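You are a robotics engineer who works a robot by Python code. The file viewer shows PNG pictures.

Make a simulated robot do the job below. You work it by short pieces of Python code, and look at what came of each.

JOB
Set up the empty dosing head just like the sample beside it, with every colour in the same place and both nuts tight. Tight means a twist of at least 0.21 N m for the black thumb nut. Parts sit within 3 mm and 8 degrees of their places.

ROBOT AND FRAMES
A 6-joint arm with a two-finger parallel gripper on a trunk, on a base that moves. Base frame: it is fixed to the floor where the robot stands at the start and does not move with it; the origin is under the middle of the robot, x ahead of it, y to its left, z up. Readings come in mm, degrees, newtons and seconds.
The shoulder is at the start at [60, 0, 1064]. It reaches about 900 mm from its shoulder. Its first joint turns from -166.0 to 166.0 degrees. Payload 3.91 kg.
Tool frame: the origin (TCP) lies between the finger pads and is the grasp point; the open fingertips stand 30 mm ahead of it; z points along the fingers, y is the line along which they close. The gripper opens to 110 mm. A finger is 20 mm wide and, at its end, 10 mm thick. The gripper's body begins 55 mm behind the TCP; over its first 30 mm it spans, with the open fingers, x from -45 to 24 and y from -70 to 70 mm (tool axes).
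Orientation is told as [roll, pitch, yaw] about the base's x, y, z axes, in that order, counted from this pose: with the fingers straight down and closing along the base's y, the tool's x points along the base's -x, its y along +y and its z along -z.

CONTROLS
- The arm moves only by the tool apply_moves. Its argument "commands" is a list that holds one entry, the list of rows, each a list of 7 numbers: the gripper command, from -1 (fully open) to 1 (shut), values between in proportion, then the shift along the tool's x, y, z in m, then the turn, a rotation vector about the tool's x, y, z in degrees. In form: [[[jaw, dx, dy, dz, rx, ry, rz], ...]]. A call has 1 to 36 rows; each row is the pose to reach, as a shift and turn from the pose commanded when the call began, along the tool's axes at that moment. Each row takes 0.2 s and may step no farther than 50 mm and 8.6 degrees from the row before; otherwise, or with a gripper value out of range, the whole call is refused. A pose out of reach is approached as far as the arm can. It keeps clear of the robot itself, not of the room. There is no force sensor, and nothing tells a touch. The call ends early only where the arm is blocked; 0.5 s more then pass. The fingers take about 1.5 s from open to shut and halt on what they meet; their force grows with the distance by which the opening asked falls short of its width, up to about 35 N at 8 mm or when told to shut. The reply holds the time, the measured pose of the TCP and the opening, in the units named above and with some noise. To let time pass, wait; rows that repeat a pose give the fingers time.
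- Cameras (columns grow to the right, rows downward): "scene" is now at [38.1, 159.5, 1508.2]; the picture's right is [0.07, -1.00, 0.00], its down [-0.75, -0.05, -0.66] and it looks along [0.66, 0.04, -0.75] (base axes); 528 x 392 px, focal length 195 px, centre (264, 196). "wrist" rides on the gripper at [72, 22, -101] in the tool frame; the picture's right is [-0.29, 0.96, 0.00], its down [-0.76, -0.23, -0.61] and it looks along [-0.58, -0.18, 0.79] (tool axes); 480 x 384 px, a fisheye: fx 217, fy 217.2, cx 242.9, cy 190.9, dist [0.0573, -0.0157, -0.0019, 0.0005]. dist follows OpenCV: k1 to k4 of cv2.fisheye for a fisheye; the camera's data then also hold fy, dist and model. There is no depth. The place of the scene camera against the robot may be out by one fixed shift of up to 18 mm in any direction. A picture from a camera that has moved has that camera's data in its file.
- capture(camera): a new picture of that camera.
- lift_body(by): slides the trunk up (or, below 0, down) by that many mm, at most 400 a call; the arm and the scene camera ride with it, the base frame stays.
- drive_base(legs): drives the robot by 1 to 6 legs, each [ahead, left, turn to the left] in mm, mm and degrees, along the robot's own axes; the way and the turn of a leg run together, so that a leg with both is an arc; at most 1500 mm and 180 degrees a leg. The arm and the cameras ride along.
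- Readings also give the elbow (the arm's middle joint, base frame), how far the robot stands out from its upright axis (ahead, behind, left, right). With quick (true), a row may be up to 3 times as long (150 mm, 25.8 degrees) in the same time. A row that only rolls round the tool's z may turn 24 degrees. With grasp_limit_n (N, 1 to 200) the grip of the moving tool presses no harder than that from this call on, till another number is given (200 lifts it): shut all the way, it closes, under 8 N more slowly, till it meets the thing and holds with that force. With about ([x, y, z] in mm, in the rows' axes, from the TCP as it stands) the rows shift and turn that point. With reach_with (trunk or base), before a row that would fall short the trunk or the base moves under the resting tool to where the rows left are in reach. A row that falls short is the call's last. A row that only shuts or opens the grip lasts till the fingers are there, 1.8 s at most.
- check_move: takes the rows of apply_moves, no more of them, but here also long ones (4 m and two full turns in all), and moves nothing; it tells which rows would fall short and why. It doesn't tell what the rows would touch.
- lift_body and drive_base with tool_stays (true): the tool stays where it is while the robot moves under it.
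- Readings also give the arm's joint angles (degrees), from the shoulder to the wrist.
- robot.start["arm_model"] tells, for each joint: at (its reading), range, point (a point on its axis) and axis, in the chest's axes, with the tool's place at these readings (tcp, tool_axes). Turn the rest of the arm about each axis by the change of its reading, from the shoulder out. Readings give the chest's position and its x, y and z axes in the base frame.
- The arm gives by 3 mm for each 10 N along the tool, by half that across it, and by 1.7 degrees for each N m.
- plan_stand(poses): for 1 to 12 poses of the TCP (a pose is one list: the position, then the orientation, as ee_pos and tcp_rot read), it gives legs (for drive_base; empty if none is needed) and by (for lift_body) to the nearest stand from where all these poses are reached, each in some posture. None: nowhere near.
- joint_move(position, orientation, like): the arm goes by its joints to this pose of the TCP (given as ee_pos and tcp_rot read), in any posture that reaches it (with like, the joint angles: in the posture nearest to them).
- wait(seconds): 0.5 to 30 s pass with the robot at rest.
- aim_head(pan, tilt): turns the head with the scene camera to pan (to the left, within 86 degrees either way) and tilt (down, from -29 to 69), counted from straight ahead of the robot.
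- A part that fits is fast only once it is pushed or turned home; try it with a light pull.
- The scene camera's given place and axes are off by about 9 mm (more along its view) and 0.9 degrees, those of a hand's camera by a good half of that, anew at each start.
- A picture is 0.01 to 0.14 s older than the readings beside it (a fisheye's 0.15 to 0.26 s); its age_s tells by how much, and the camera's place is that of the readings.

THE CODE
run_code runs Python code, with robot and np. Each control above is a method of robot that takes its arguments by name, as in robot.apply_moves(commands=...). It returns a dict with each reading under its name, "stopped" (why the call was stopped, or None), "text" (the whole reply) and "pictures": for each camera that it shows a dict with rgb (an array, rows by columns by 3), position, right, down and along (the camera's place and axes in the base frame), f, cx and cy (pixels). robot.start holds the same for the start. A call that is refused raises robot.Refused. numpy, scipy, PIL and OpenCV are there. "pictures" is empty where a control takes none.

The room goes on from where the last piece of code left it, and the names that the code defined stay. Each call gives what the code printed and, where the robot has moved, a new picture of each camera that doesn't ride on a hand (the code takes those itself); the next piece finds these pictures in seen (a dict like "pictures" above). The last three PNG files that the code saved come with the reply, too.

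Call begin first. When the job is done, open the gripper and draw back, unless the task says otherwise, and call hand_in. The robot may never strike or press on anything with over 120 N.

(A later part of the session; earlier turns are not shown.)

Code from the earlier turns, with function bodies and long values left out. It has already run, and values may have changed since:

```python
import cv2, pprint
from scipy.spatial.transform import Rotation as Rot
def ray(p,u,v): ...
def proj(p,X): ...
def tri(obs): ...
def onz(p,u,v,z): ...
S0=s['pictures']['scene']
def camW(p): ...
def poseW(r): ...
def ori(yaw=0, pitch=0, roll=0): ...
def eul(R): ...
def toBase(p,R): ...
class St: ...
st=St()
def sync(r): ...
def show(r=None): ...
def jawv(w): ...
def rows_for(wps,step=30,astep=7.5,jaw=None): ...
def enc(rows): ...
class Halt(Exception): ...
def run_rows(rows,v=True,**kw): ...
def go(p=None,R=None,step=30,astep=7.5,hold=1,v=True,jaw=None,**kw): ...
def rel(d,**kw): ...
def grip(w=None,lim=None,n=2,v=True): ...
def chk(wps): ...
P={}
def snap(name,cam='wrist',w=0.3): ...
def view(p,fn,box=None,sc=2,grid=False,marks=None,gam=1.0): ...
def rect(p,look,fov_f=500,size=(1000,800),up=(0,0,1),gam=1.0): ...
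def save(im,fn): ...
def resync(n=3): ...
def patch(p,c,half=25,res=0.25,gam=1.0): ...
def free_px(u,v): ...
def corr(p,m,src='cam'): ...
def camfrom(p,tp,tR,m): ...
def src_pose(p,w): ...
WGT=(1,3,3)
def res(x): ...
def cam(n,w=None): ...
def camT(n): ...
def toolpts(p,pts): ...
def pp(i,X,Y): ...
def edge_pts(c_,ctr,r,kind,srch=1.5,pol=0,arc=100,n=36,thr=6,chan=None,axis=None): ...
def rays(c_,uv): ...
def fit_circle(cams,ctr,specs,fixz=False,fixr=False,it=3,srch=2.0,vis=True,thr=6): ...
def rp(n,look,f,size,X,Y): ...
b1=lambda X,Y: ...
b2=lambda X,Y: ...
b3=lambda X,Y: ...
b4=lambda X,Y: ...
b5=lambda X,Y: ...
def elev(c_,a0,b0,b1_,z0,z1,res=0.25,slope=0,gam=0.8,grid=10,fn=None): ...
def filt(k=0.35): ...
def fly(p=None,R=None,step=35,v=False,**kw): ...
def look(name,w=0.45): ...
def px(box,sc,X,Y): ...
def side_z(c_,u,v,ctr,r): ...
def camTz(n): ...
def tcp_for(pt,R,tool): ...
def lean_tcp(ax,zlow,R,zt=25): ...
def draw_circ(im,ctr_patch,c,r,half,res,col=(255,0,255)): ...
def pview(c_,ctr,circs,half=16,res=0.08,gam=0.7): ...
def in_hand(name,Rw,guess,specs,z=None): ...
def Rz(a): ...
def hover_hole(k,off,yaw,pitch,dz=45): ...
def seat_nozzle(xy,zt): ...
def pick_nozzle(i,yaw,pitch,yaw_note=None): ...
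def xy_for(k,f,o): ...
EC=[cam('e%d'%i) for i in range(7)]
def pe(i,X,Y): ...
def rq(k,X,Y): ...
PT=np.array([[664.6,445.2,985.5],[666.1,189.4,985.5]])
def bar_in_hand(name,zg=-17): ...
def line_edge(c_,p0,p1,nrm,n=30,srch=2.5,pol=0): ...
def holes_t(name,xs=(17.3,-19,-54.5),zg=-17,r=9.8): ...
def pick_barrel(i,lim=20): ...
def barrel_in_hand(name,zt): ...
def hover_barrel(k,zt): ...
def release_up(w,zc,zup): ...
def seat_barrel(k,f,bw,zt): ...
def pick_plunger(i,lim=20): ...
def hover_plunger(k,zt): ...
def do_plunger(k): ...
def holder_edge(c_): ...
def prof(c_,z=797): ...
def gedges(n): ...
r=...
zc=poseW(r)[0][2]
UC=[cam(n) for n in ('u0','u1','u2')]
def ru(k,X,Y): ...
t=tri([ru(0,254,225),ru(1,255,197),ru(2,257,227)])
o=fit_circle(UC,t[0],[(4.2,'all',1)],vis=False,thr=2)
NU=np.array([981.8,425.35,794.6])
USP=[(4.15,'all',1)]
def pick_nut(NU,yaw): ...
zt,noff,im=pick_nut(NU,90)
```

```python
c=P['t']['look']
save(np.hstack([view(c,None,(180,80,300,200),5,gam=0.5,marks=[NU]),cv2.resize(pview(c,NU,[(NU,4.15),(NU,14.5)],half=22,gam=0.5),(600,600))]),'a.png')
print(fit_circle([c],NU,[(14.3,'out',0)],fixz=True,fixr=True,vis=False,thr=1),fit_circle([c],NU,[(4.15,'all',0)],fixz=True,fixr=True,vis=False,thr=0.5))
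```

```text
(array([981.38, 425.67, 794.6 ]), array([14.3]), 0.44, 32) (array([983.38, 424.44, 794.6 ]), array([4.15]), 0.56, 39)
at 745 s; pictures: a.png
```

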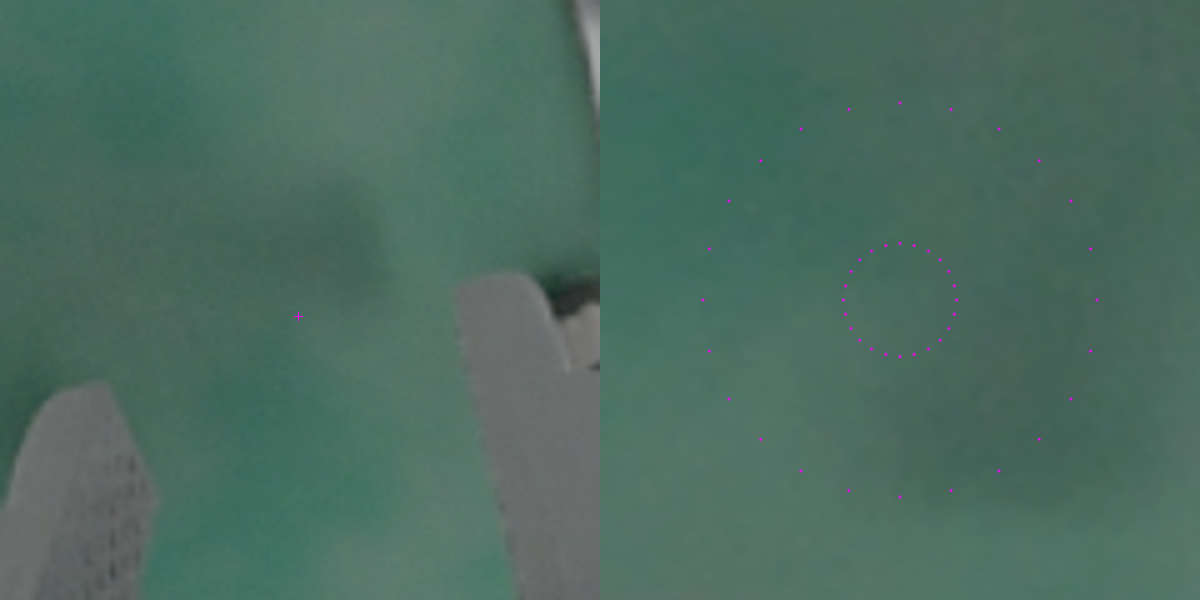

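```python
c=look('t5'); view(c,'a.png',sc=2.2,gam=0.7,marks=[NU])
snap('s9','scene'); view('s9','b.png',(200,140,320,260),7,gam=0.7,marks=[NU])
view(P['t']['look'],'c.png',sc=2,gam=0.7,marks=[NU])
```

```text
at 745 s; pictures: a.png, b.png, c.png
```

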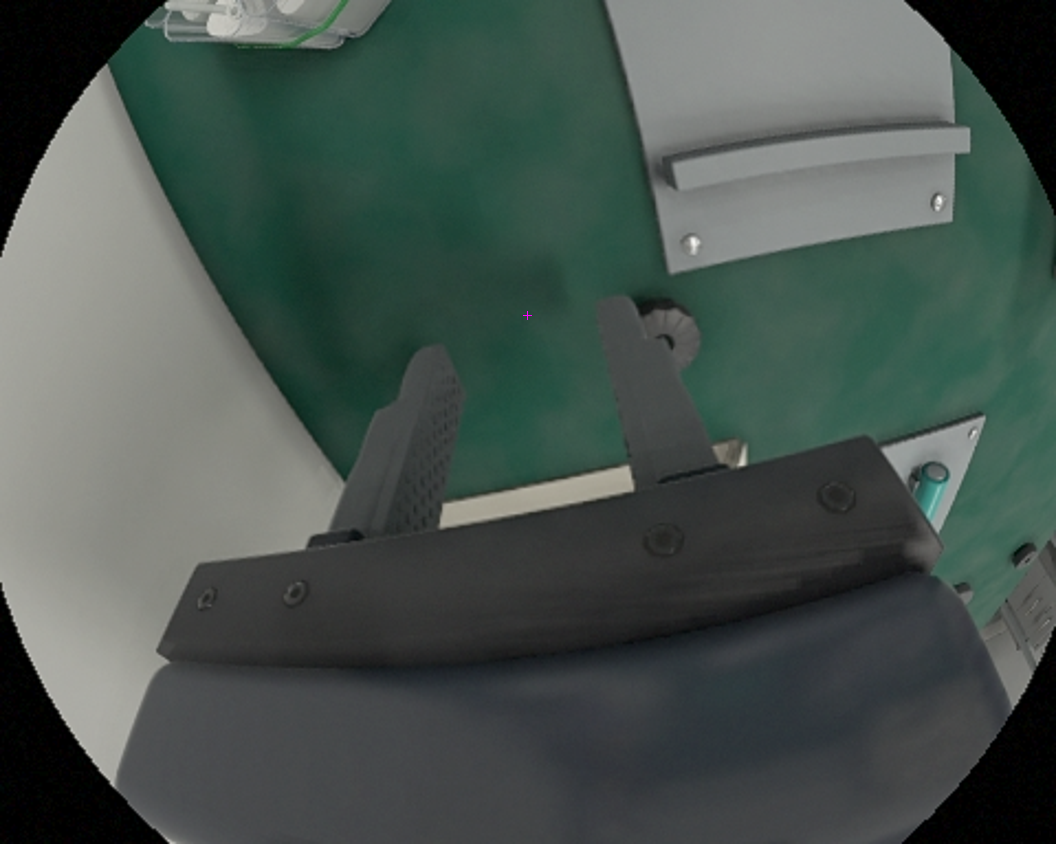

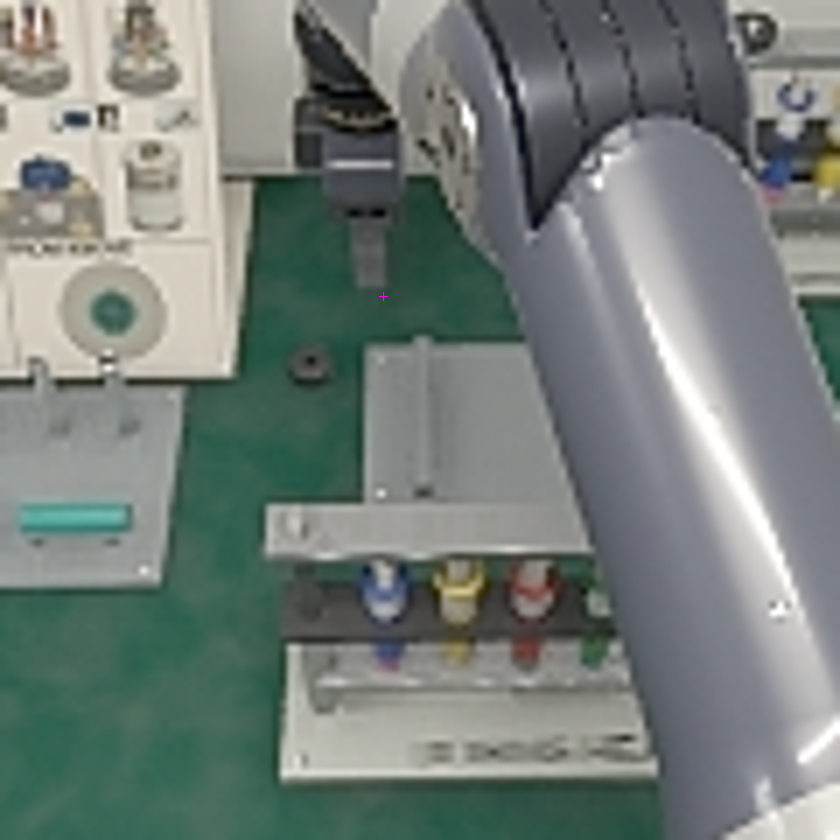

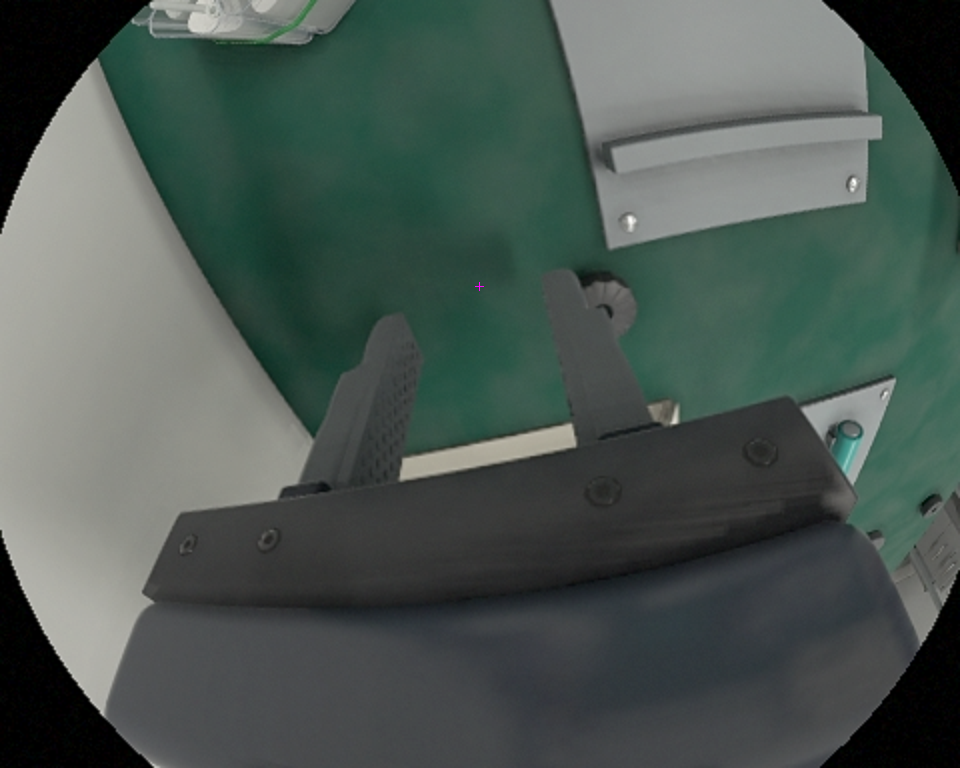

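```python
g=onz(c,*px((0,0),2.2,664,342),794.6); print(g)
fly([g[0]+8,g[1]-30,880],step=20); snap('u3')
fly([g[0]-12,g[1]-5,880],ori(70),step=20); snap('u4')
UC=[cam('u3'),cam('u4')]
o=fit_circle(UC,g,USP,vis=False,thr=2,srch=3,it=4,fixz=True);print(o)
o2=fit_circle(UC,o[0],USP,vis=False,thr=2);print(o2)
save(np.hstack([pview(x,o[0],[(o[0],4.15),(o[0],14.5)],half=25,res=0.1,gam=0.5) for x in UC]),'a.png')
view('u4','b.png',sc=2,gam=0.7)
```

```text
[936.83 448.92 794.6 ]
(array([936.62, 450.41, 794.6 ]), array([3.84]), 0.02, 10)
(array([936.61, 450.39, 794.61]), array([3.84]), 0.02, 10)
at 747 s; pictures: scene, a.png, b.png
```

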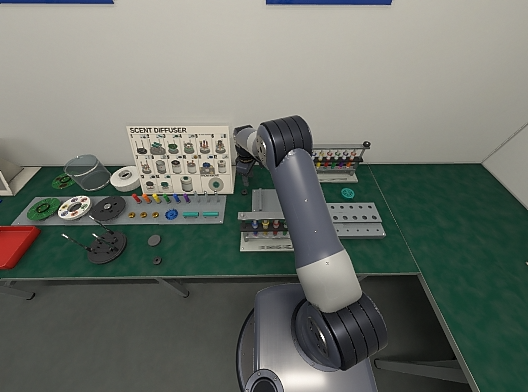

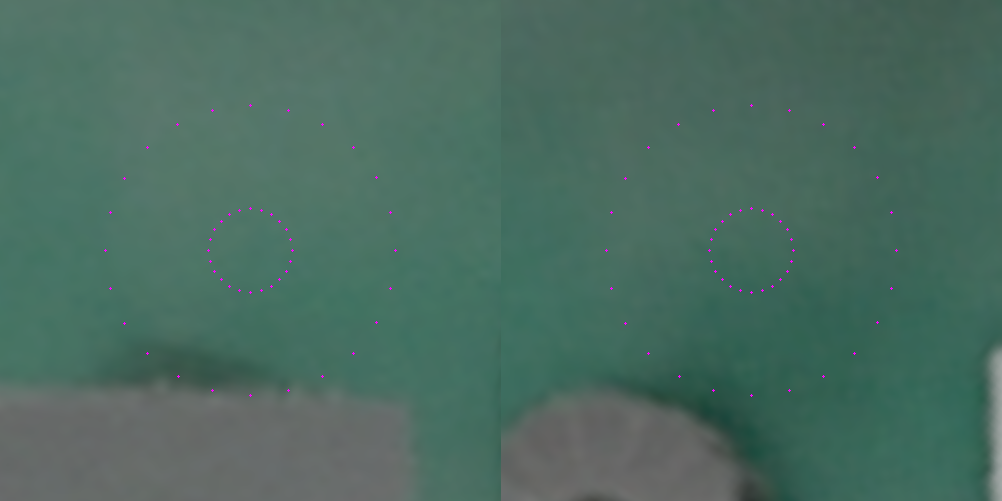

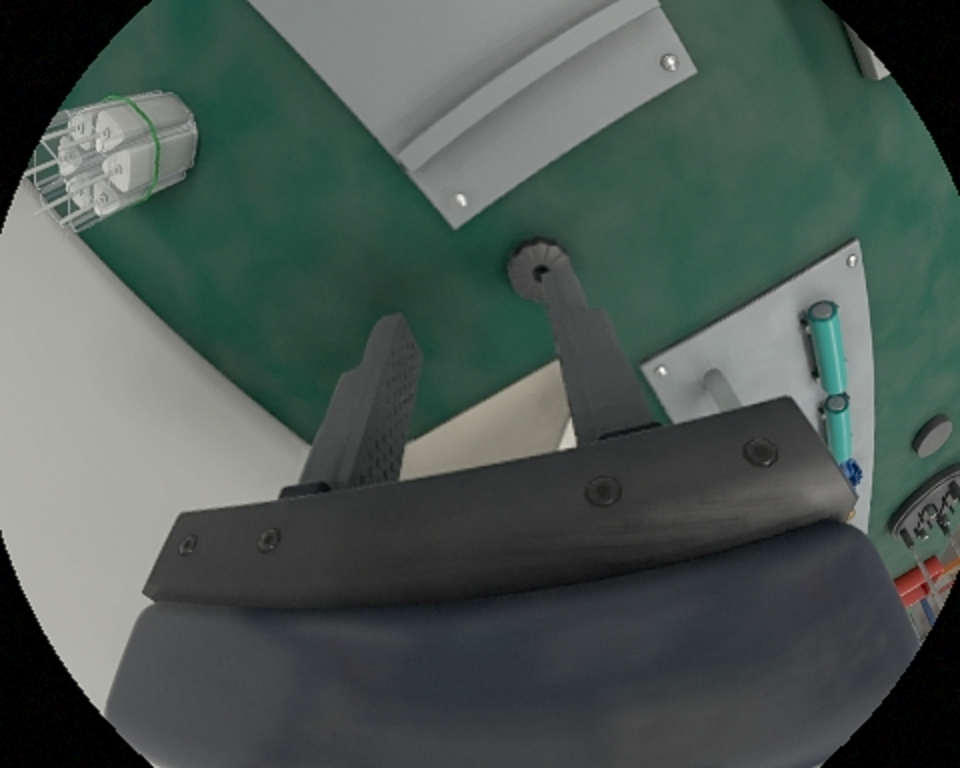

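```python
t5=P['t5']['look']; u4=cam('u4'); u2=cam('u2'); u3=cam('u3')
print('cam',t5['position'],u4['position'],u2['position'])
print('corner t5',onz(t5,*px((0,0),2.2,670,273),784),'u4',onz(u4,*px((0,0),2,456,229),784),'u2',onz(u2,*px((0,0),2,569,240),784))
print('nut t5',onz(t5,*px((0,0),2.2,664,342),794.6),'u4',onz(u4,*px((0,0),2,541,273),794.6),'u2',onz(u2,*px((0,0),2,485,319),794.6))
snap('s10','scene')
print('g',g, 'c is t5',c is t5, c['position'])
grip(110,n=1,v=False); snap('u5'); u5=cam('u5')
save(np.hstack([view(n,None,(225,165,275,215),10,gam=0.7) for n in ('s9','s10')]),'a.png')
save(np.hstack([patch(x,(930,440,794.6),80,0.4,gam=0.6) for x in (u2,t5,u3,u5)]),'b.png')
```

```text
cam [958.52 357.11 945.76] [879.71 387.57 976.55] [905.74 354.   976.2 ]
corner t5 [928.86 427.47 784.  ] u4 [928.62 428.33 784.  ] u2 [928.25 427.22 784.  ]
nut t5 [936.83 448.92 794.6 ] u4 [907.87 465.07 794.6 ] u2 [981.55 424.18 794.6 ]
g [936.83 448.92 794.6 ] c is t5 True [958.52 357.11 945.76]
at 748 s; pictures: scene, a.png, b.png
```

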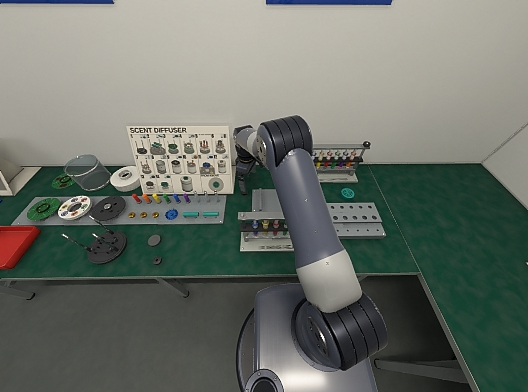

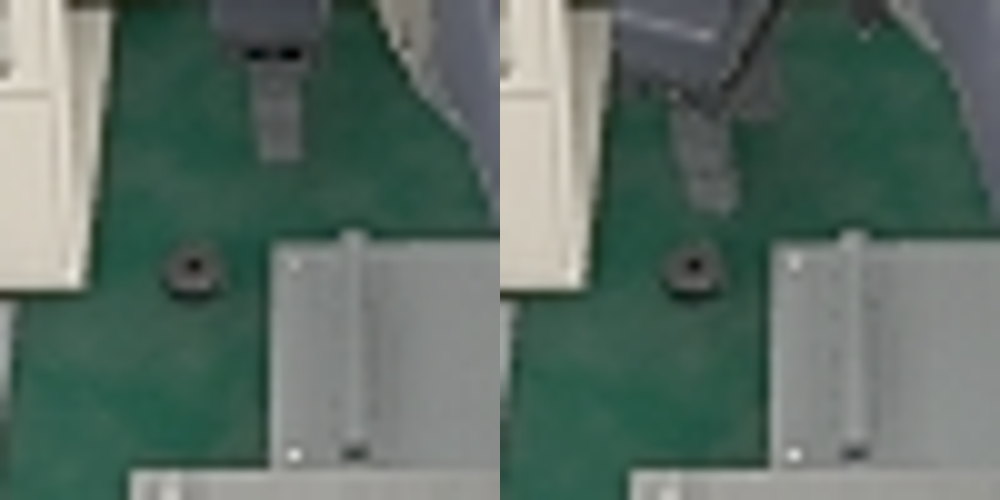

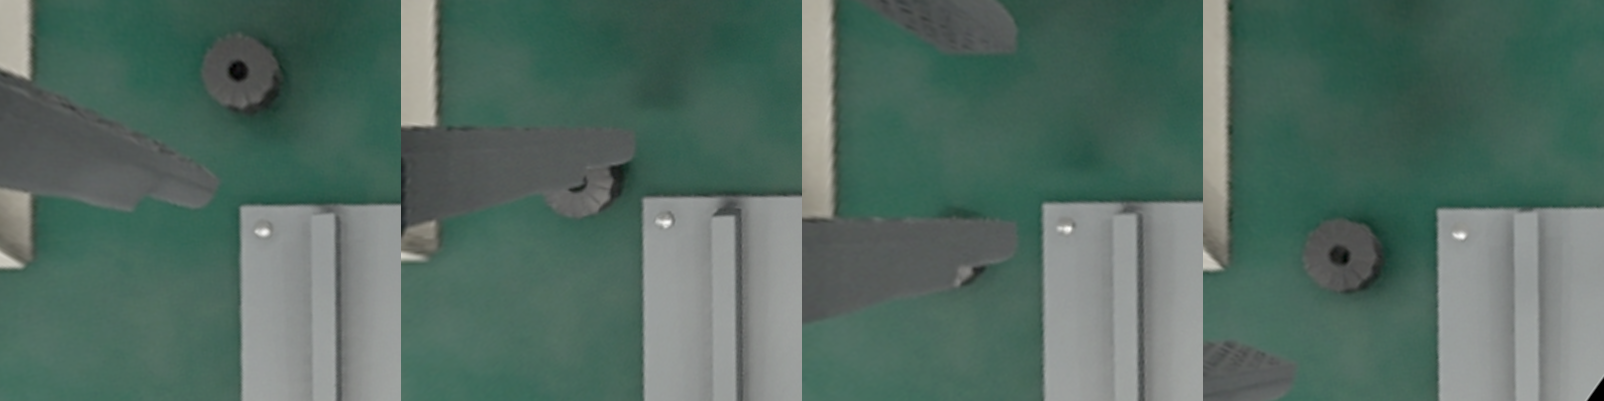

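```python
o=fit_circle([u5],(907.9,465.1,794.6),USP,vis=False,thr=2,srch=2.5,it=4,fixz=True,fixr=True);print(o)
NU=o[0]
fly([NU[0],NU[1]-5,880],ori(90),step=20)
zt,noff,im=pick_nut(NU,90); save(im,'a.png'); print(zt,noff)
```

```text
(array([907.89, 465.53, 794.6 ]), array([4.15]), 0.07, 40)
t 751.5 p [907.69 465.16 848.  ] rpy [-0.1  0.  90. ] err [-0.2  -0.37 -1.6 ] w 45.4 q [-23.8, 64.3, 0.0, 55.7, 0.1, 59.8, -66.4] 
nut (array([907.42, 465.51, 794.6 ]), array([4.15]), 0.2, 40) [907.89 465.53 794.6 ]
t 753.2 p [906.73 464.85 814.1 ] rpy [-0.1  0.  90. ] err [-1.14 -0.66  0.5 ] w 45.4 q [-23.8, 67.8, 0.0, 55.4, 0.1, 56.6, -66.4] 
before (array([ -0.37,  -0.45, -19.  ]), array([4.15]), 0.23, 40)
t 754.7 p [908.43 465.53 814.5 ] rpy [ 0.1  0.  90.1] err [0.56 0.02 0.9 ] w 28.0 q [-23.9, 68.0, 0.0, 54.9, 0.0, 57.1, -66.3] 
t 757.1 p [907.95 466.76 873.6 ] rpy [ 0.1  0.  90.1] err [0.08 1.24 0.  ] w 28.0 q [-23.9, 61.9, 0.0, 55.5, 0.0, 62.6, -66.2] 
t1 (array([ -0.56,   0.4 , -19.34]), array([4.15]), 0.32, 40)
t2 (array([ -0.38,   0.5 , -19.34]), array([4.15]), 0.14, 40)
19.34329229891739 [ -0.38   0.5  -19.34]
at 757 s; pictures: scene, a.png
```

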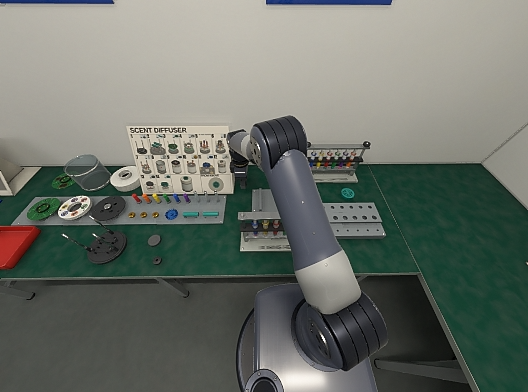

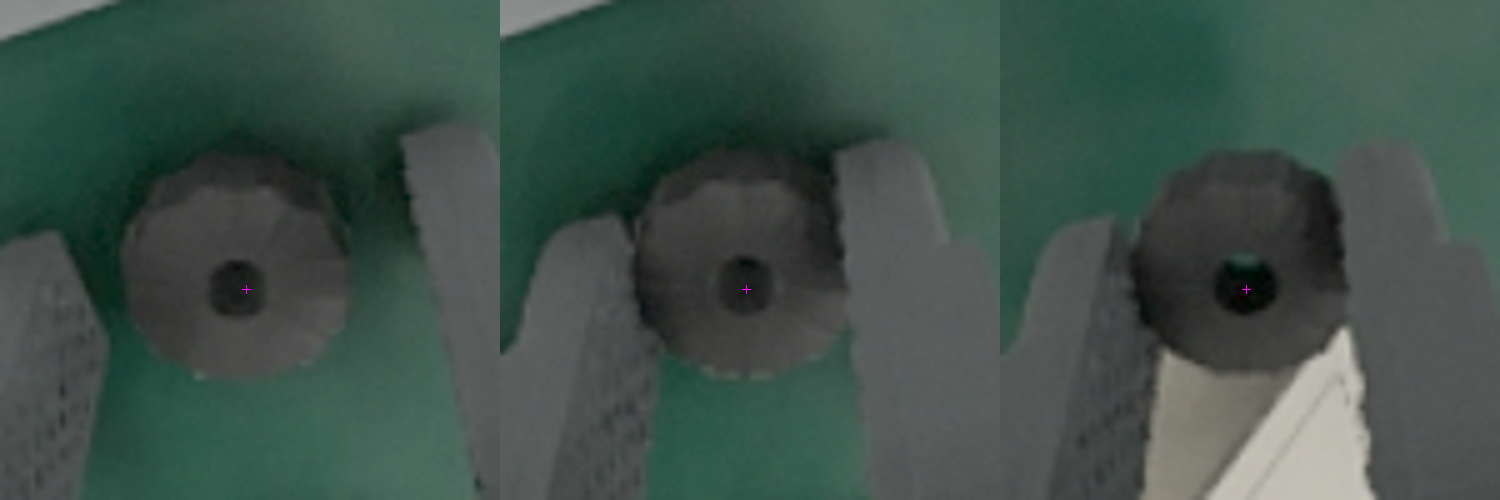

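```python
fly([st.p[0]-15,st.p[1]-25,1075],step=25)
Y0=158
fly([666.1,189.4,1075],ori(90),step=30); fly(None,ori(Y0))
fly([666.1,189.4,1062],v=True); c=look('w0')
SSP=[(3.6,'out',0)]
print(fit_circle([c],PT[1],SSP,fixz=True,fixr=True,vis=False,srch=1.5))
a=pview(c,PT[1],[(PT[1],3.3),(PT[1],4)],half=12,res=0.04,gam=0.9)
fly(np.array([666.1,189.4,1026])+Rz(Y0)@[24,0,0],step=10,v=True); c=look('w1')
print(fit_circle([c],PT[1],SSP,fixz=True,fixr=True,vis=False,srch=1.5))
b=pview(c,PT[1],[(PT[1],3.3),(PT[1],4)],half=12,res=0.04,gam=0.9)
print(fit_circle([camTz('w1')],noff,USP,fixz=True,fixr=True,vis=False,thr=2))
save(np.hstack([a,b,cv2.resize(view(c,None,(180,80,300,200),5,gam=0.7),(601,601))]),'a.png')
```

```text
t 765.7 p [ 664.32  188.96 1062.1 ] rpy [ -0.2  -0.2 158.1] err [-1.78 -0.44  0.1 ] w 28.0 q [7.1, 5.7, 0.0, 107.7, 0.3, 66.7, -165.4] 
None
t 767.2 p [ 642.    199.21 1025.9 ] rpy [ -0.2  -0.1 158.1] err [-1.85  0.82 -0.1 ] w 28.0 q [5.8, 5.7, 0.0, 114.9, 0.4, 59.5, -164.1] 
(array([666.06, 187.87, 985.5 ]), array([3.6]), 0.27, 37)
(array([ -0.45,   0.46, -19.34]), array([4.15]), 0.11, 40)
at 767 s; pictures: scene, a.png
```

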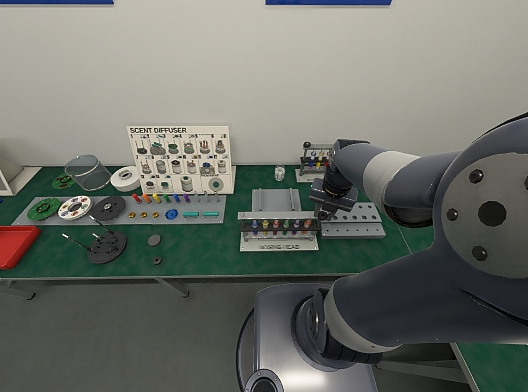

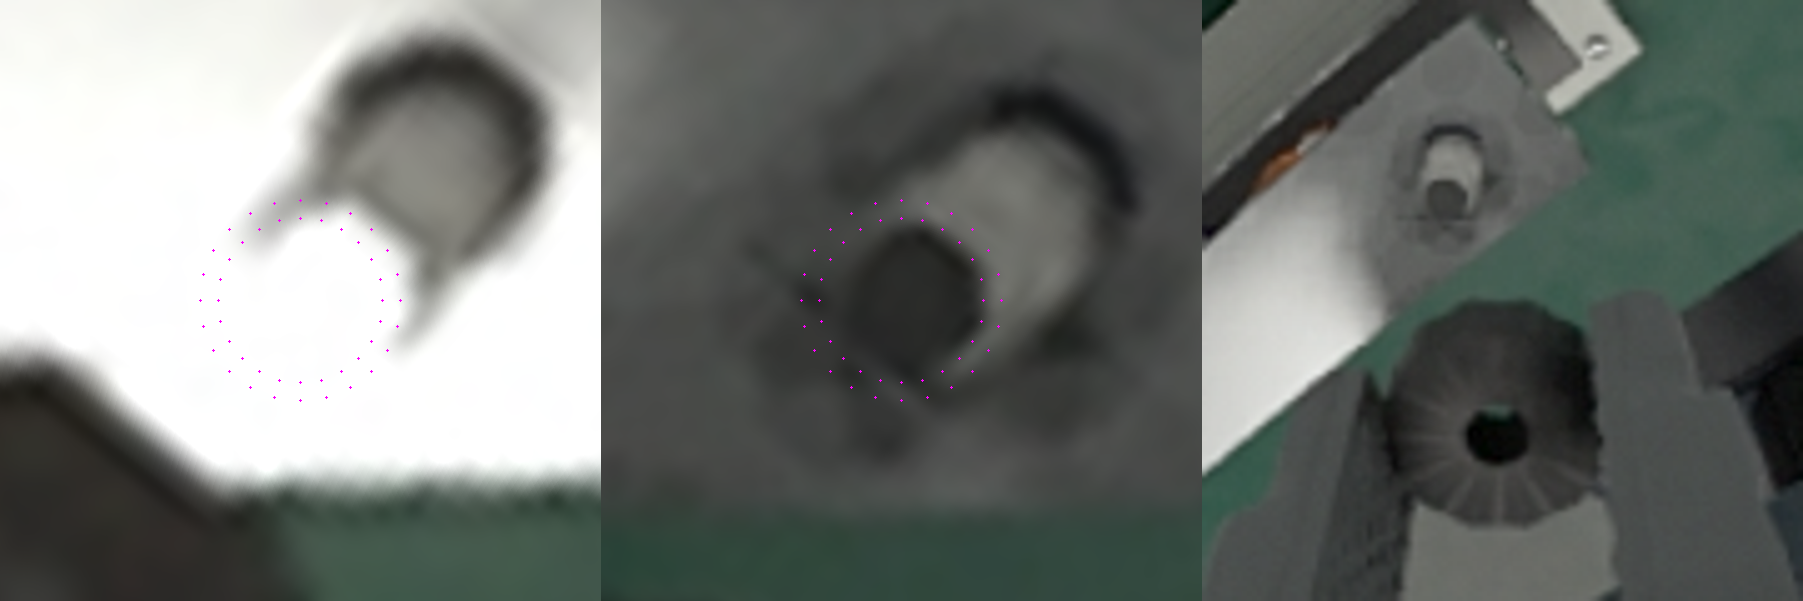

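```python
AX=np.array([666.3,188.8])
def nut_pose(AX,yaw,z,off): return np.r_[AX-(Rz(yaw)@np.r_[off[:2],0])[:2],z],ori(yaw)
off=np.array([-0.45,0.46])
go(*nut_pose(AX,Y0,1025,off),step=5,hold=2)
ims=[]
for z in (1020,1017.5,1015.5,1013.5,1011.5):
    r=go(*nut_pose(AX,Y0,z,off),step=1.5,hold=2); look('t'); print(fit_circle([camTz('t')],noff,USP,fixz=True,fixr=True,vis=False,thr=2))
    ims.append(view('t',None,(195,110,285,200),3.5,gam=0.7))
    if poseW(r)[0][2]-z>2.0: print('touch'); break
save(np.hstack(ims),'a.png')
```

```text
t 768.7 p [ 665.62  189.55 1025.4 ] rpy [  0.    0.3 158. ] err [-0.43  0.16  0.4 ] w 28.0 q [6.9, 9.2, 0.0, 111.5, -0.1, 58.9, -164.9] 
t 770.0 p [ 665.39  190.63 1019.7 ] rpy [  0.    0.3 158. ] err [-0.67  1.23 -0.3 ] w 28.0 q [6.8, 9.7, 0.0, 112.0, -0.1, 58.0, -164.9] 
(array([ -0.43,   0.46, -19.34]), array([4.15]), 0.21, 40)
t 770.9 p [ 666.4   189.73 1017.2 ] rpy [  0.    0.3 158. ] err [ 0.35  0.33 -0.3 ] w 28.0 q [6.8, 10.1, 0.0, 112.1, -0.1, 57.5, -164.9] 
(array([ -0.47,   0.45, -19.34]), array([4.15]), 0.2, 40)
t 771.8 p [ 666.48  188.92 1015.2 ] rpy [  0.    0.3 158. ] err [ 0.42 -0.47 -0.3 ] w 28.0 q [6.8, 10.3, 0.0, 112.3, -0.2, 57.1, -164.9] 
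(array([ -0.5 ,   0.52, -19.34]), array([4.15]), 0.15, 40)
t 772.8 p [ 665.71  190.09 1013.4 ] rpy [  0.    0.3 158. ] err [-0.34  0.69 -0.1 ] w 28.0 q [6.8, 10.5, 0.0, 112.5, -0.2, 56.7, -164.8] 
(array([ -0.42,   0.51, -19.34]), array([4.15]), 0.14, 36)
t 773.7 p [ 667.8   189.42 1011.8 ] rpy [  0.    0.3 158. ] err [1.75 0.02 0.3 ] w 28.0 q [6.9, 10.7, 0.0, 112.5, -0.1, 56.4, -164.9] 
(array([ -0.44,   0.47, -19.34]), array([4.15]), 0.23, 36)
at 774 s; pictures: scene, a.png
```

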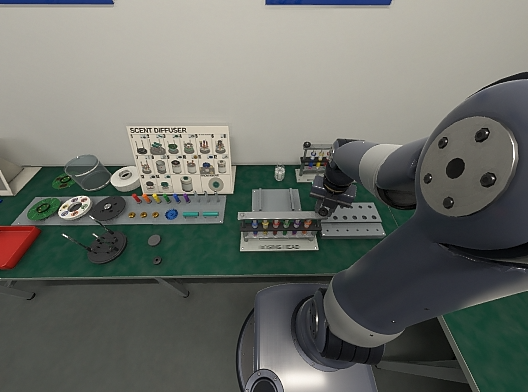

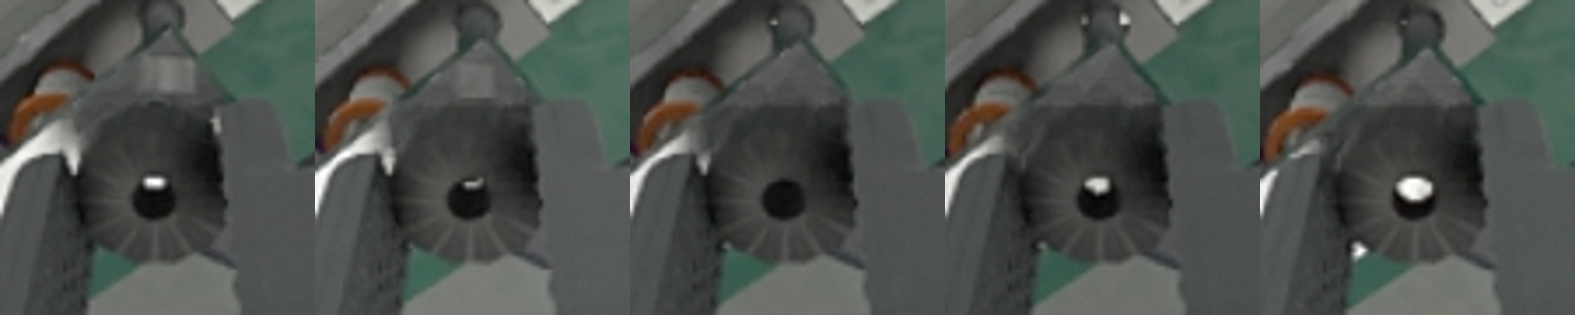

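```python
ims=[]
for z in (1010,1008.5,1007,1005.5,1004,1002):
    r=go(*nut_pose(AX,Y0,z,off),step=1.5,hold=2); look('t'); print(fit_circle([camTz('t')],noff,USP,fixz=True,fixr=True,vis=False,thr=2))
    ims.append(view('t',None,(195,110,285,200),3,gam=0.7))
    if poseW(r)[0][2]-z>2.0: print('touch'); break
save(np.hstack(ims),'a.png')
```

```text
t 774.4 p [ 666.61  190.18 1009.4 ] rpy [  0.    0.3 158. ] err [ 0.56  0.79 -0.6 ] w 27.9 q [6.8, 11.0, 0.0, 112.7, -0.2, 56.0, -164.8] 
(array([ -0.2 ,   0.53, -19.34]), array([4.15]), 0.11, 30)
t 775.1 p [ 666.47  189.43 1010.  ] rpy [  0.1   0.3 158.1] err [0.41 0.04 1.5 ] w 28.0 q [6.8, 11.1, 0.0, 112.8, -0.2, 55.8, -164.8] 
(array([ -0.39,   0.63, -19.34]), array([4.15]), 0.17, 33)
t 775.8 p [ 666.47  189.43 1010.  ] rpy [  0.1   0.3 158.1] err [0.41 0.04 3.  ] w 28.0 q [6.8, 11.2, 0.0, 112.8, -0.2, 55.8, -164.9] 
(array([ -0.39,   0.63, -19.34]), array([4.15]), 0.17, 33)
touch
at 776 s; pictures: scene, a.png
```

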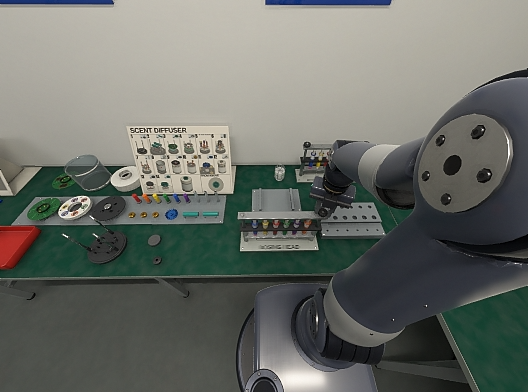

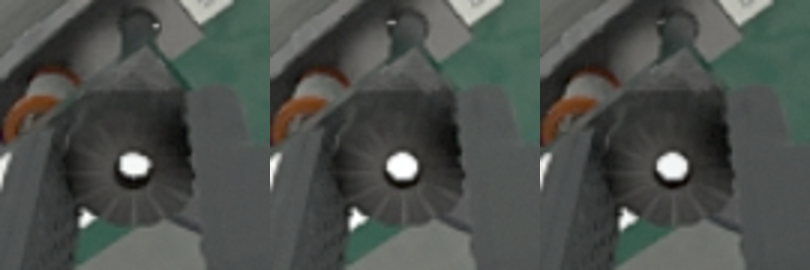

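```python
def turn(AX,y0,y1,z0,z1,off,da=7.5,hold=1,v=False):
    n=int(np.ceil(abs(y1-y0)/da)); rows=[(st.jaw,*nut_pose(AX,y0+(y1-y0)*i/n,z0+(z1-z0)*i/n,off)) for i in range(1,n+1)]
    out=None
    while rows:
        ch,rows=rows[:20],rows[20:]
        out=run_rows(ch+([ch[-1]]*hold if not rows else []),v=v)
    return out
def polar(name,ctr=None):
    ctr=noff if ctr is None else ctr
    return patch(camTz(name),ctr,18,0.15,gam=0.5)
ims=[]; z=1007.5; yaw=Y0
go(*nut_pose(AX,Y0,z,off),hold=0,v=False)
for i in range(6):
    r=turn(AX,yaw,yaw-55,z,z,off); yaw-=55; show(); look('t',0.3); ims.append(polar('t'))
    zm=poseW(r)[0][2]; z=min(z,max(zm-2.2,z-1.2))
save(np.hstack(ims),'a.png'); print(yaw,z)
```

```text
t 778.1 p [ 666.24  189.08 1009.8 ] rpy [  0.1   0.2 103. ] err [-0.41 -0.27  2.3 ] w 28.0 q [6.9, 11.2, 0.0, 112.7, -0.2, 55.9, -109.9] 
t 780.0 p [ 665.23  190.39 1008.5 ] rpy [-0.1  0.  48. ] err [-1.71  1.56  1.  ] w 27.9 q [7.0, 11.3, 0.0, 112.7, 0.0, 56.0, -55.1] 
t 781.9 p [ 666.94  189.64 1008.2 ] rpy [-0.2  0.  -6.7] err [0.25 1.35 1.9 ] w 27.2 q [6.9, 11.5, 0.0, 112.6, -0.1, 56.0, -0.3] 
t 783.9 p [ 666.66  189.48 1008.  ] rpy [ -0.1  -0.3 -62.1] err [0.56 1.29 2.  ] w 27.2 q [6.8, 11.4, 0.0, 112.8, -0.3, 55.8, 55.1] 
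t 786.1 p [ 666.51  189.24 1007.7 ] rpy [  -0.1    0.1 -117.1] err [0.83 0.63 1.9 ] w 27.2 q [7.2, 11.4, 0.0, 112.8, 0.3, 55.8, 109.6] 
t 788.0 p [ 665.4   190.12 1007.2 ] rpy [  -0.2   -0.1 -172. ] err [-0.39  0.93  1.7 ] w 27.1 q [7.0, 11.4, 0.0, 112.8, 0.1, 55.8, 164.7] 
-172 1005.0
at 788 s; pictures: scene, a.png
```

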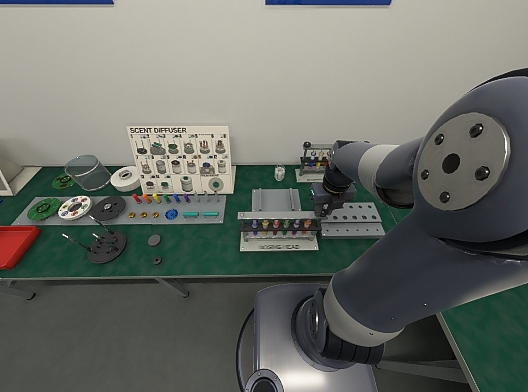

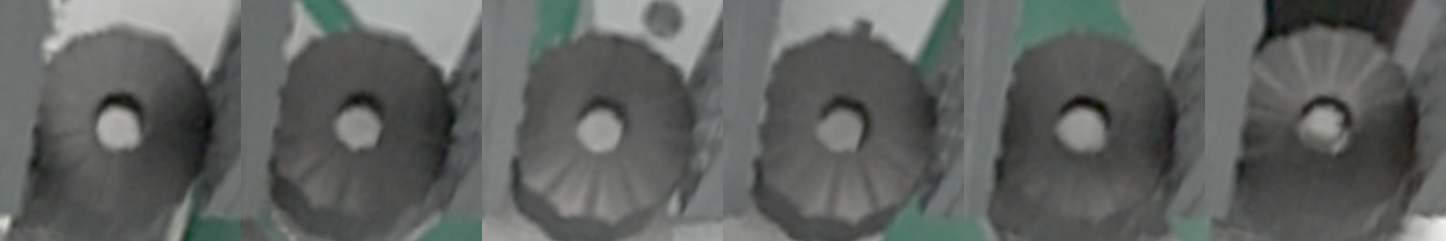

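```python
r=go(*nut_pose(AX,yaw,1009.5,off),step=1.5,hold=2)
r=go(*nut_pose(AX,yaw,1007,off),step=1.5,hold=1,v=False)
def rewind(AX,y0,y1,z,w=42):
    grip(w,n=1,v=False)
    o0=np.array([0,0.45])
    go(*nut_pose(AX,y0,z,o0),hold=0,v=False)
    # pure rolls, up to 22 degrees a row
    n=int(np.ceil(abs(y1-y0)/22)); 
    for part in (0,1):
        ya,yb=y0+(y1-y0)*part/2,y0+(y1-y0)*(part+1)/2; m=int(np.ceil(abs(yb-ya)/22))
        run_rows([(st.jaw,st.p.copy(),ori(ya+(yb-ya)*i/m)) for i in range(1,m+1)],v=False)
    go(*nut_pose(AX,y1,z,o0),hold=2,v=False)
    return o0
off=rewind(AX,yaw,Y0,1007); yaw=Y0; show(); look('t0')
grip(None,lim=25,n=1); st.r=robot.wait(seconds=0.5); show(); look('t1')
ims=[polar('t0'),polar('t1')]; z=1006.3
for i in range(6):
    r=turn(AX,yaw,yaw-55,z,z-0.4,off); z-=0.4; yaw-=55; show(); look('t',0.3); ims.append(polar('t'))
save(np.hstack(ims),'a.png'); print(yaw,z)
```

```text
t 789.0 p [ 665.4   190.12 1007.2 ] rpy [  -0.1   -0.1 -172.1] err [-0.39  0.93 -2.3 ] w 27.1 q [7.1, 11.3, 0.0, 112.9, 0.1, 55.8, 164.7] 
t 795.4 p [ 666.48  189.85 1007.2 ] rpy [ -0.1   0.1 157.9] err [0.01 0.63 0.2 ] w 41.9 q [6.9, 11.4, 0.0, 112.8, 0.1, 55.6, -165.0] 
t 796.7 p [ 667.43  188.31 1007.7 ] rpy [  0.    0.1 157.8] err [ 0.96 -0.9   0.7 ] w 29.1 q [6.9, 11.5, 0.0, 112.8, 0.0, 55.6, -164.9] 
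t 797.2 p [ 667.43  188.31 1007.7 ] rpy [  0.    0.1 157.8] err [ 0.96 -0.9   0.7 ] w 29.1 q [6.9, 11.5, 0.0, 112.8, 0.0, 55.6, -164.9] 
t 799.2 p [ 665.82  188.68 1005.8 ] rpy [  0.    0.2 102.8] err [-0.92 -0.23 -0.1 ] w 29.1 q [7.0, 11.5, 0.0, 112.8, -0.2, 55.6, -109.9] 
t 801.1 p [ 665.15  188.43 1006.  ] rpy [-0.1  0.3 47.9] err [-1.48 -0.07  0.5 ] w 29.1 q [6.8, 11.6, 0.0, 112.8, -0.4, 55.7, -54.7] 
t 803.0 p [ 665.89  189.72 1006.8 ] rpy [ 0.3 -0.1 -7.1] err [-0.35  1.36  1.7 ] w 29.1 q [7.1, 11.4, 0.0, 113.1, 0.3, 55.4, -0.3] 
t 804.9 p [ 665.65  188.95 1005.4 ] rpy [  0.    0.  -62.1] err [-0.25  0.36  0.7 ] w 29.1 q [6.9, 11.5, 0.0, 113.0, 0.0, 55.5, 55.0] 
t 806.8 p [ 665.21  189.57 1005.6 ] rpy [   0.2    0.  -117.2] err [-0.69  0.56  1.3 ] w 29.1 q [6.8, 11.5, 0.0, 113.0, -0.1, 55.3, 110.3] 
t 808.7 p [ 666.66  188.55 1004.9 ] rpy [   0.    -0.1 -172.1] err [ 0.43 -0.69  1.  ] w 28.7 q [6.8, 11.7, 0.0, 112.9, -0.1, 55.3, 165.1] 
-172 1003.9000000000001
at 809 s; pictures: scene, a.png
```

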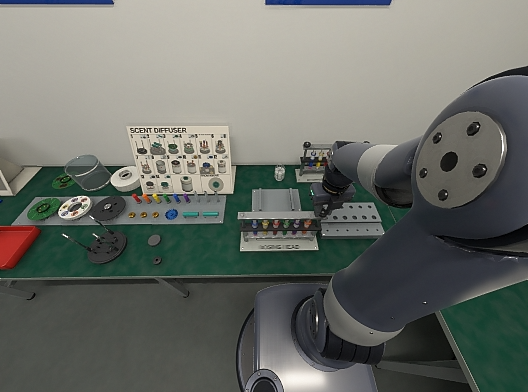

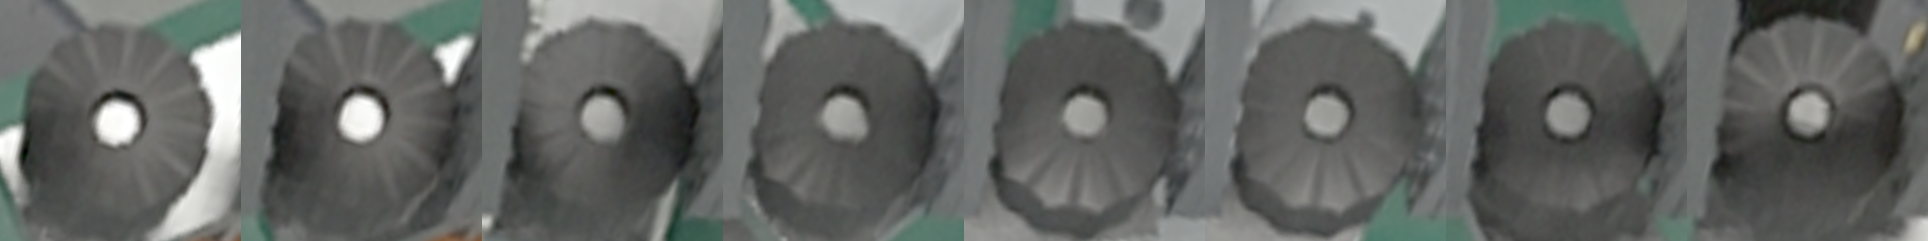

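```python
def lag(r=None):
    R=poseW(r or st.r)[1]; return Rot.from_matrix(R@st.R.T).as_rotvec(degrees=True)[2]
off=rewind(AX,yaw,Y0,1004.9); yaw=Y0; look('t0'); print('free lag',lag())
grip(None,lim=25,n=1); st.r=robot.wait(seconds=0.5); show(); look('t1')
ims=[polar('t1')]; z=1004.6
for i in range(22):
    r=turn(AX,yaw,yaw-15,z,z-0.09,off,hold=2); z-=0.09; yaw-=15
    print(yaw,'lag %.2f'%lag(),'w',r['gripper_width'],'z',poseW(r)[0][2])
    if i%3==2: look('t',0.3); ims.append(polar('t'))
    if lag()>0.55: look('t',0.3); ims.append(polar('t')); break
save(np.hstack(ims),'a.png'); print(yaw,z)
```

```text
free lag -0.29991258122858905
t 815.6 p [ 665.94  189.52 1004.8 ] rpy [  0.1   0.1 157.7] err [-0.53  0.3  -0.1 ] w 28.8 q [6.8, 11.7, 0.0, 112.9, -0.3, 55.4, -164.5] 
t 816.1 p [ 665.94  189.52 1004.8 ] rpy [  0.1   0.2 157.7] err [-0.53  0.3  -0.1 ] w 28.8 q [6.8, 11.7, 0.0, 112.9, -0.3, 55.4, -164.5] 
143 lag -0.10 w 28.8 z 1004.7
128 lag -0.00 w 28.8 z 1004.7
113 lag -0.20 w 28.8 z 1004.6
98 lag -0.00 w 28.8 z 1004.6
83 lag -0.50 w 28.8 z 1005.0
68 lag 0.00 w 28.8 z 1005.0
53 lag 0.00 w 28.8 z 1004.9
38 lag -0.10 w 28.8 z 1004.8
23 lag 0.10 w 28.8 z 1004.7
8 lag 0.00 w 28.8 z 1004.6
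-7 lag 0.10 w 28.8 z 1004.6
-22 lag -0.10 w 28.8 z 1003.2
-37 lag -0.20 w 28.8 z 1003.1
-52 lag -0.30 w 28.8 z 1003.1
-67 lag -0.10 w 28.8 z 1003.0
-82 lag -0.10 w 28.8 z 1004.6
-97 lag 0.00 w 28.8 z 1004.6
-112 lag 0.00 w 28.8 z 1004.5
-127 lag 0.10 w 28.8 z 1004.5
-142 lag -0.20 w 28.8 z 1004.4
-157 lag -0.20 w 28.8 z 1004.3
-172 lag -0.20 w 28.8 z 1004.2
-172 1002.6199999999993
at 836 s; pictures: scene, a.png
```

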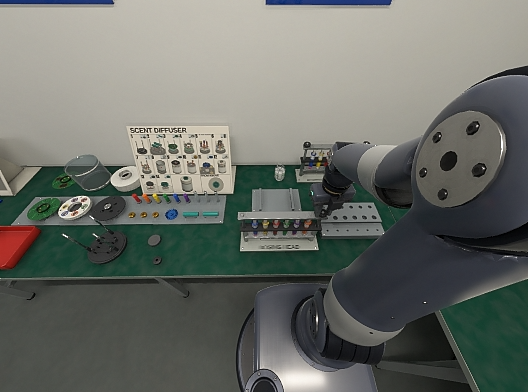

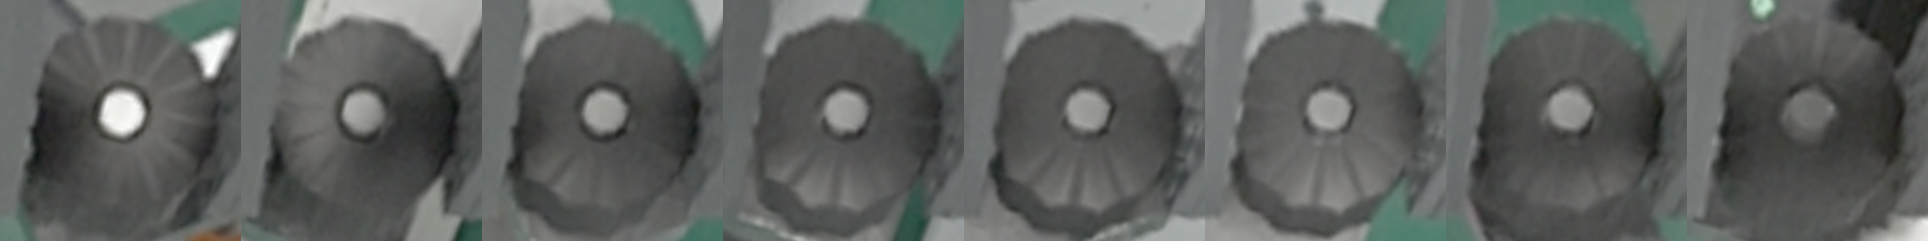

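```python
def rewind_measure(AX,y0,y1,z):
    grip(42,n=1,v=False); o0=np.array([0,0.45]); cs=[]
    go(*nut_pose(AX,y0,z,o0),hold=1,v=False)
    for part in range(4):
        ya,yb=y0+(y1-y0)*part/4,y0+(y1-y0)*(part+1)/4; m=int(np.ceil(abs(yb-ya)/22))
        run_rows([(st.jaw,st.p.copy(),ori(ya+(yb-ya)*i/m)) for i in range(1,m+1)],v=False)
        go(*nut_pose(AX,yb,z,o0),hold=2,v=False); snap('r%d'%part,w=0.4); cs.append(cam('r%d'%part))
    o=fit_circle(cs,[*AX,985.5],[(14.3,'out',0)],fixr=True,vis=False,thr=2,srch=2.5,it=4); print('nut top',o)
    return o0,o
def stroke(AX,ya,yb,z,off,feed=1.15,lim=25,da=30,stop=0.55):
    grip(None,lim=lim,n=1,v=False); st.r=robot.wait(seconds=0.5); look('t1'); ims=[polar('t1')]; y=ya; n=int(round((ya-yb)/da)); log=[]; tight=False
    for i in range(n):
        r=turn(AX,y,y-da,z,z-feed/n,off,hold=2); z-=feed/n; y-=da
        log.append((y,round(lag(),2),r['gripper_width'],round(poseW(r)[0][2]-z,1)))
        if lag()>stop: tight=True
        if i%3==2 or tight: look('t',0.3); ims.append(polar('t'))
        if tight: break
    print([tuple(map(float,l)) for l in log]); return y,z,tight,np.hstack(ims)
off,o=rewind_measure(AX,yaw,Y0,1003.8)
yaw,z,tight,im=stroke(AX,Y0,-172,1003.8,off); save(im,'a.png'); print(yaw,z,tight)
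```

```text
nut top (array([665.91, 189.52, 984.25]), array([14.3]), 0.37, 148)
[(128.0, -0.4, 27.0, 0.9), (98.0, -0.1, 27.0, 1.0), (68.0, -0.2, 27.0, 1.0), (38.0, -0.4, 27.0, 1.0), (8.0, -0.3, 27.0, 1.0), (-22.0, 0.0, 27.0, 0.9), (-52.0, -0.1, 27.0, 0.9), (-82.0, -0.0, 27.0, 0.9), (-112.0, -0.1, 27.0, 0.0), (-142.0, 0.1, 27.0, 0.0), (-172.0, -0.4, 27.0, 0.1)]
-172 1002.6499999999997 False
at 861 s; pictures: scene, a.png
```

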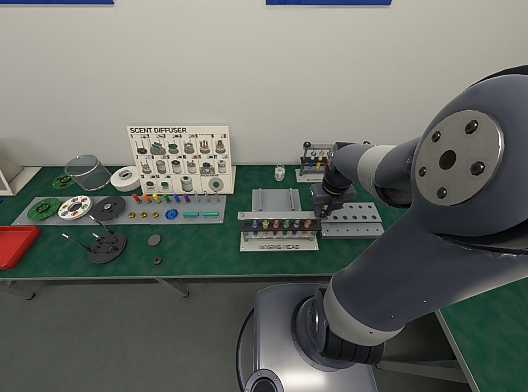

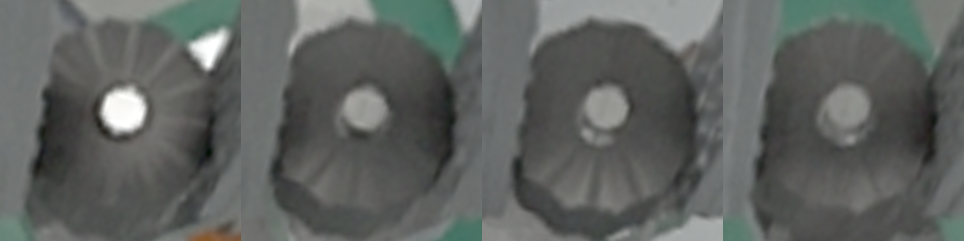

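```python
AX=np.array([666.1,189.2])
off,o=rewind_measure(AX,yaw,Y0,1003.3)
yaw,z,tight,im=stroke(AX,Y0,-172,1003.3,off,da=15); save(im,'a.png'); print(yaw,z,tight)
```

```text
nut top (array([666.02, 189.34, 982.36]), array([14.3]), 0.53, 147)
[(143.0, -0.1, 28.7, -0.4), (128.0, 0.1, 28.7, -0.5), (113.0, 0.3, 28.7, -0.4), (98.0, -0.1, 28.7, -0.5), (83.0, -0.0, 28.7, -0.4), (68.0, 0.0, 28.7, -1.3), (53.0, 0.0, 28.7, -1.3), (38.0, 0.3, 28.6, -1.3), (23.0, 0.0, 28.1, -0.2), (8.0, -0.0, 26.9, -0.3), (-7.0, 0.3, 26.9, -0.3), (-22.0, 0.3, 26.9, -0.3), (-37.0, 0.2, 26.9, -0.2), (-52.0, 0.1, 26.9, -0.4), (-67.0, 0.6, 26.9, -0.3)]
-67 1002.5159090909098 True
at 886 s; pictures: scene, a.png
```

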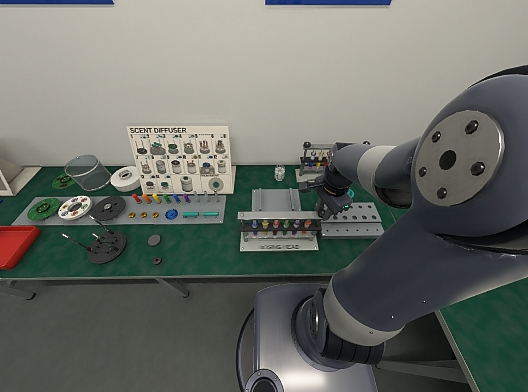

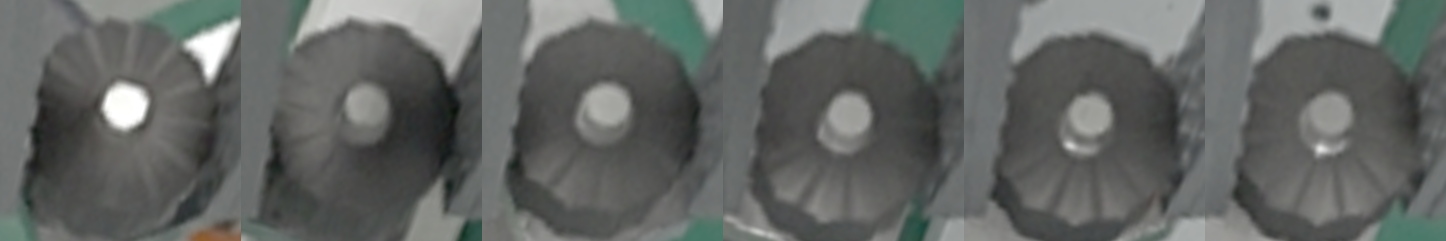

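```python
def camlag(name):
    p=P[name]; R=src_pose(p,(1,0,0))[1]; return Rot.from_matrix(R@p['cmd'][1].T).as_rotvec(degrees=True)[2]
grip(None,lim=35,n=2,v=False)
ims=[]
for i in range(10):
    r=turn(AX,yaw,yaw-5,z,z,off,hold=2); yaw-=5; look('t',0.3)
    print(yaw,'lag %.2f %.2f'%(lag(),camlag('t')),'w',r['gripper_width'],'q7',r['joint angles'][6]+r['joint angles'][0]+yaw,poseW(r)[0]-st.p); ims.append(polar('t'))
    if lag()>0.85 or r['gripper_width']>27.5: break
save(np.hstack(ims[-6:]),'a.png')
```

```text
-72 lag 0.50 0.45 w 26.8 q7 -0.4000000000000057 [ 1.24 -2.09 -0.32]
-77 lag 0.70 0.71 w 26.8 q7 -0.6999999999999886 [ 1.15 -2.15 -0.32]
-82 lag 0.50 0.55 w 26.8 q7 -0.5 [ 1.06 -2.21 -0.32]
-87 lag 0.90 0.83 w 26.8 q7 -0.6999999999999886 [ 0.22 -1.21 -0.92]
at 889 s; pictures: scene, a.png
```

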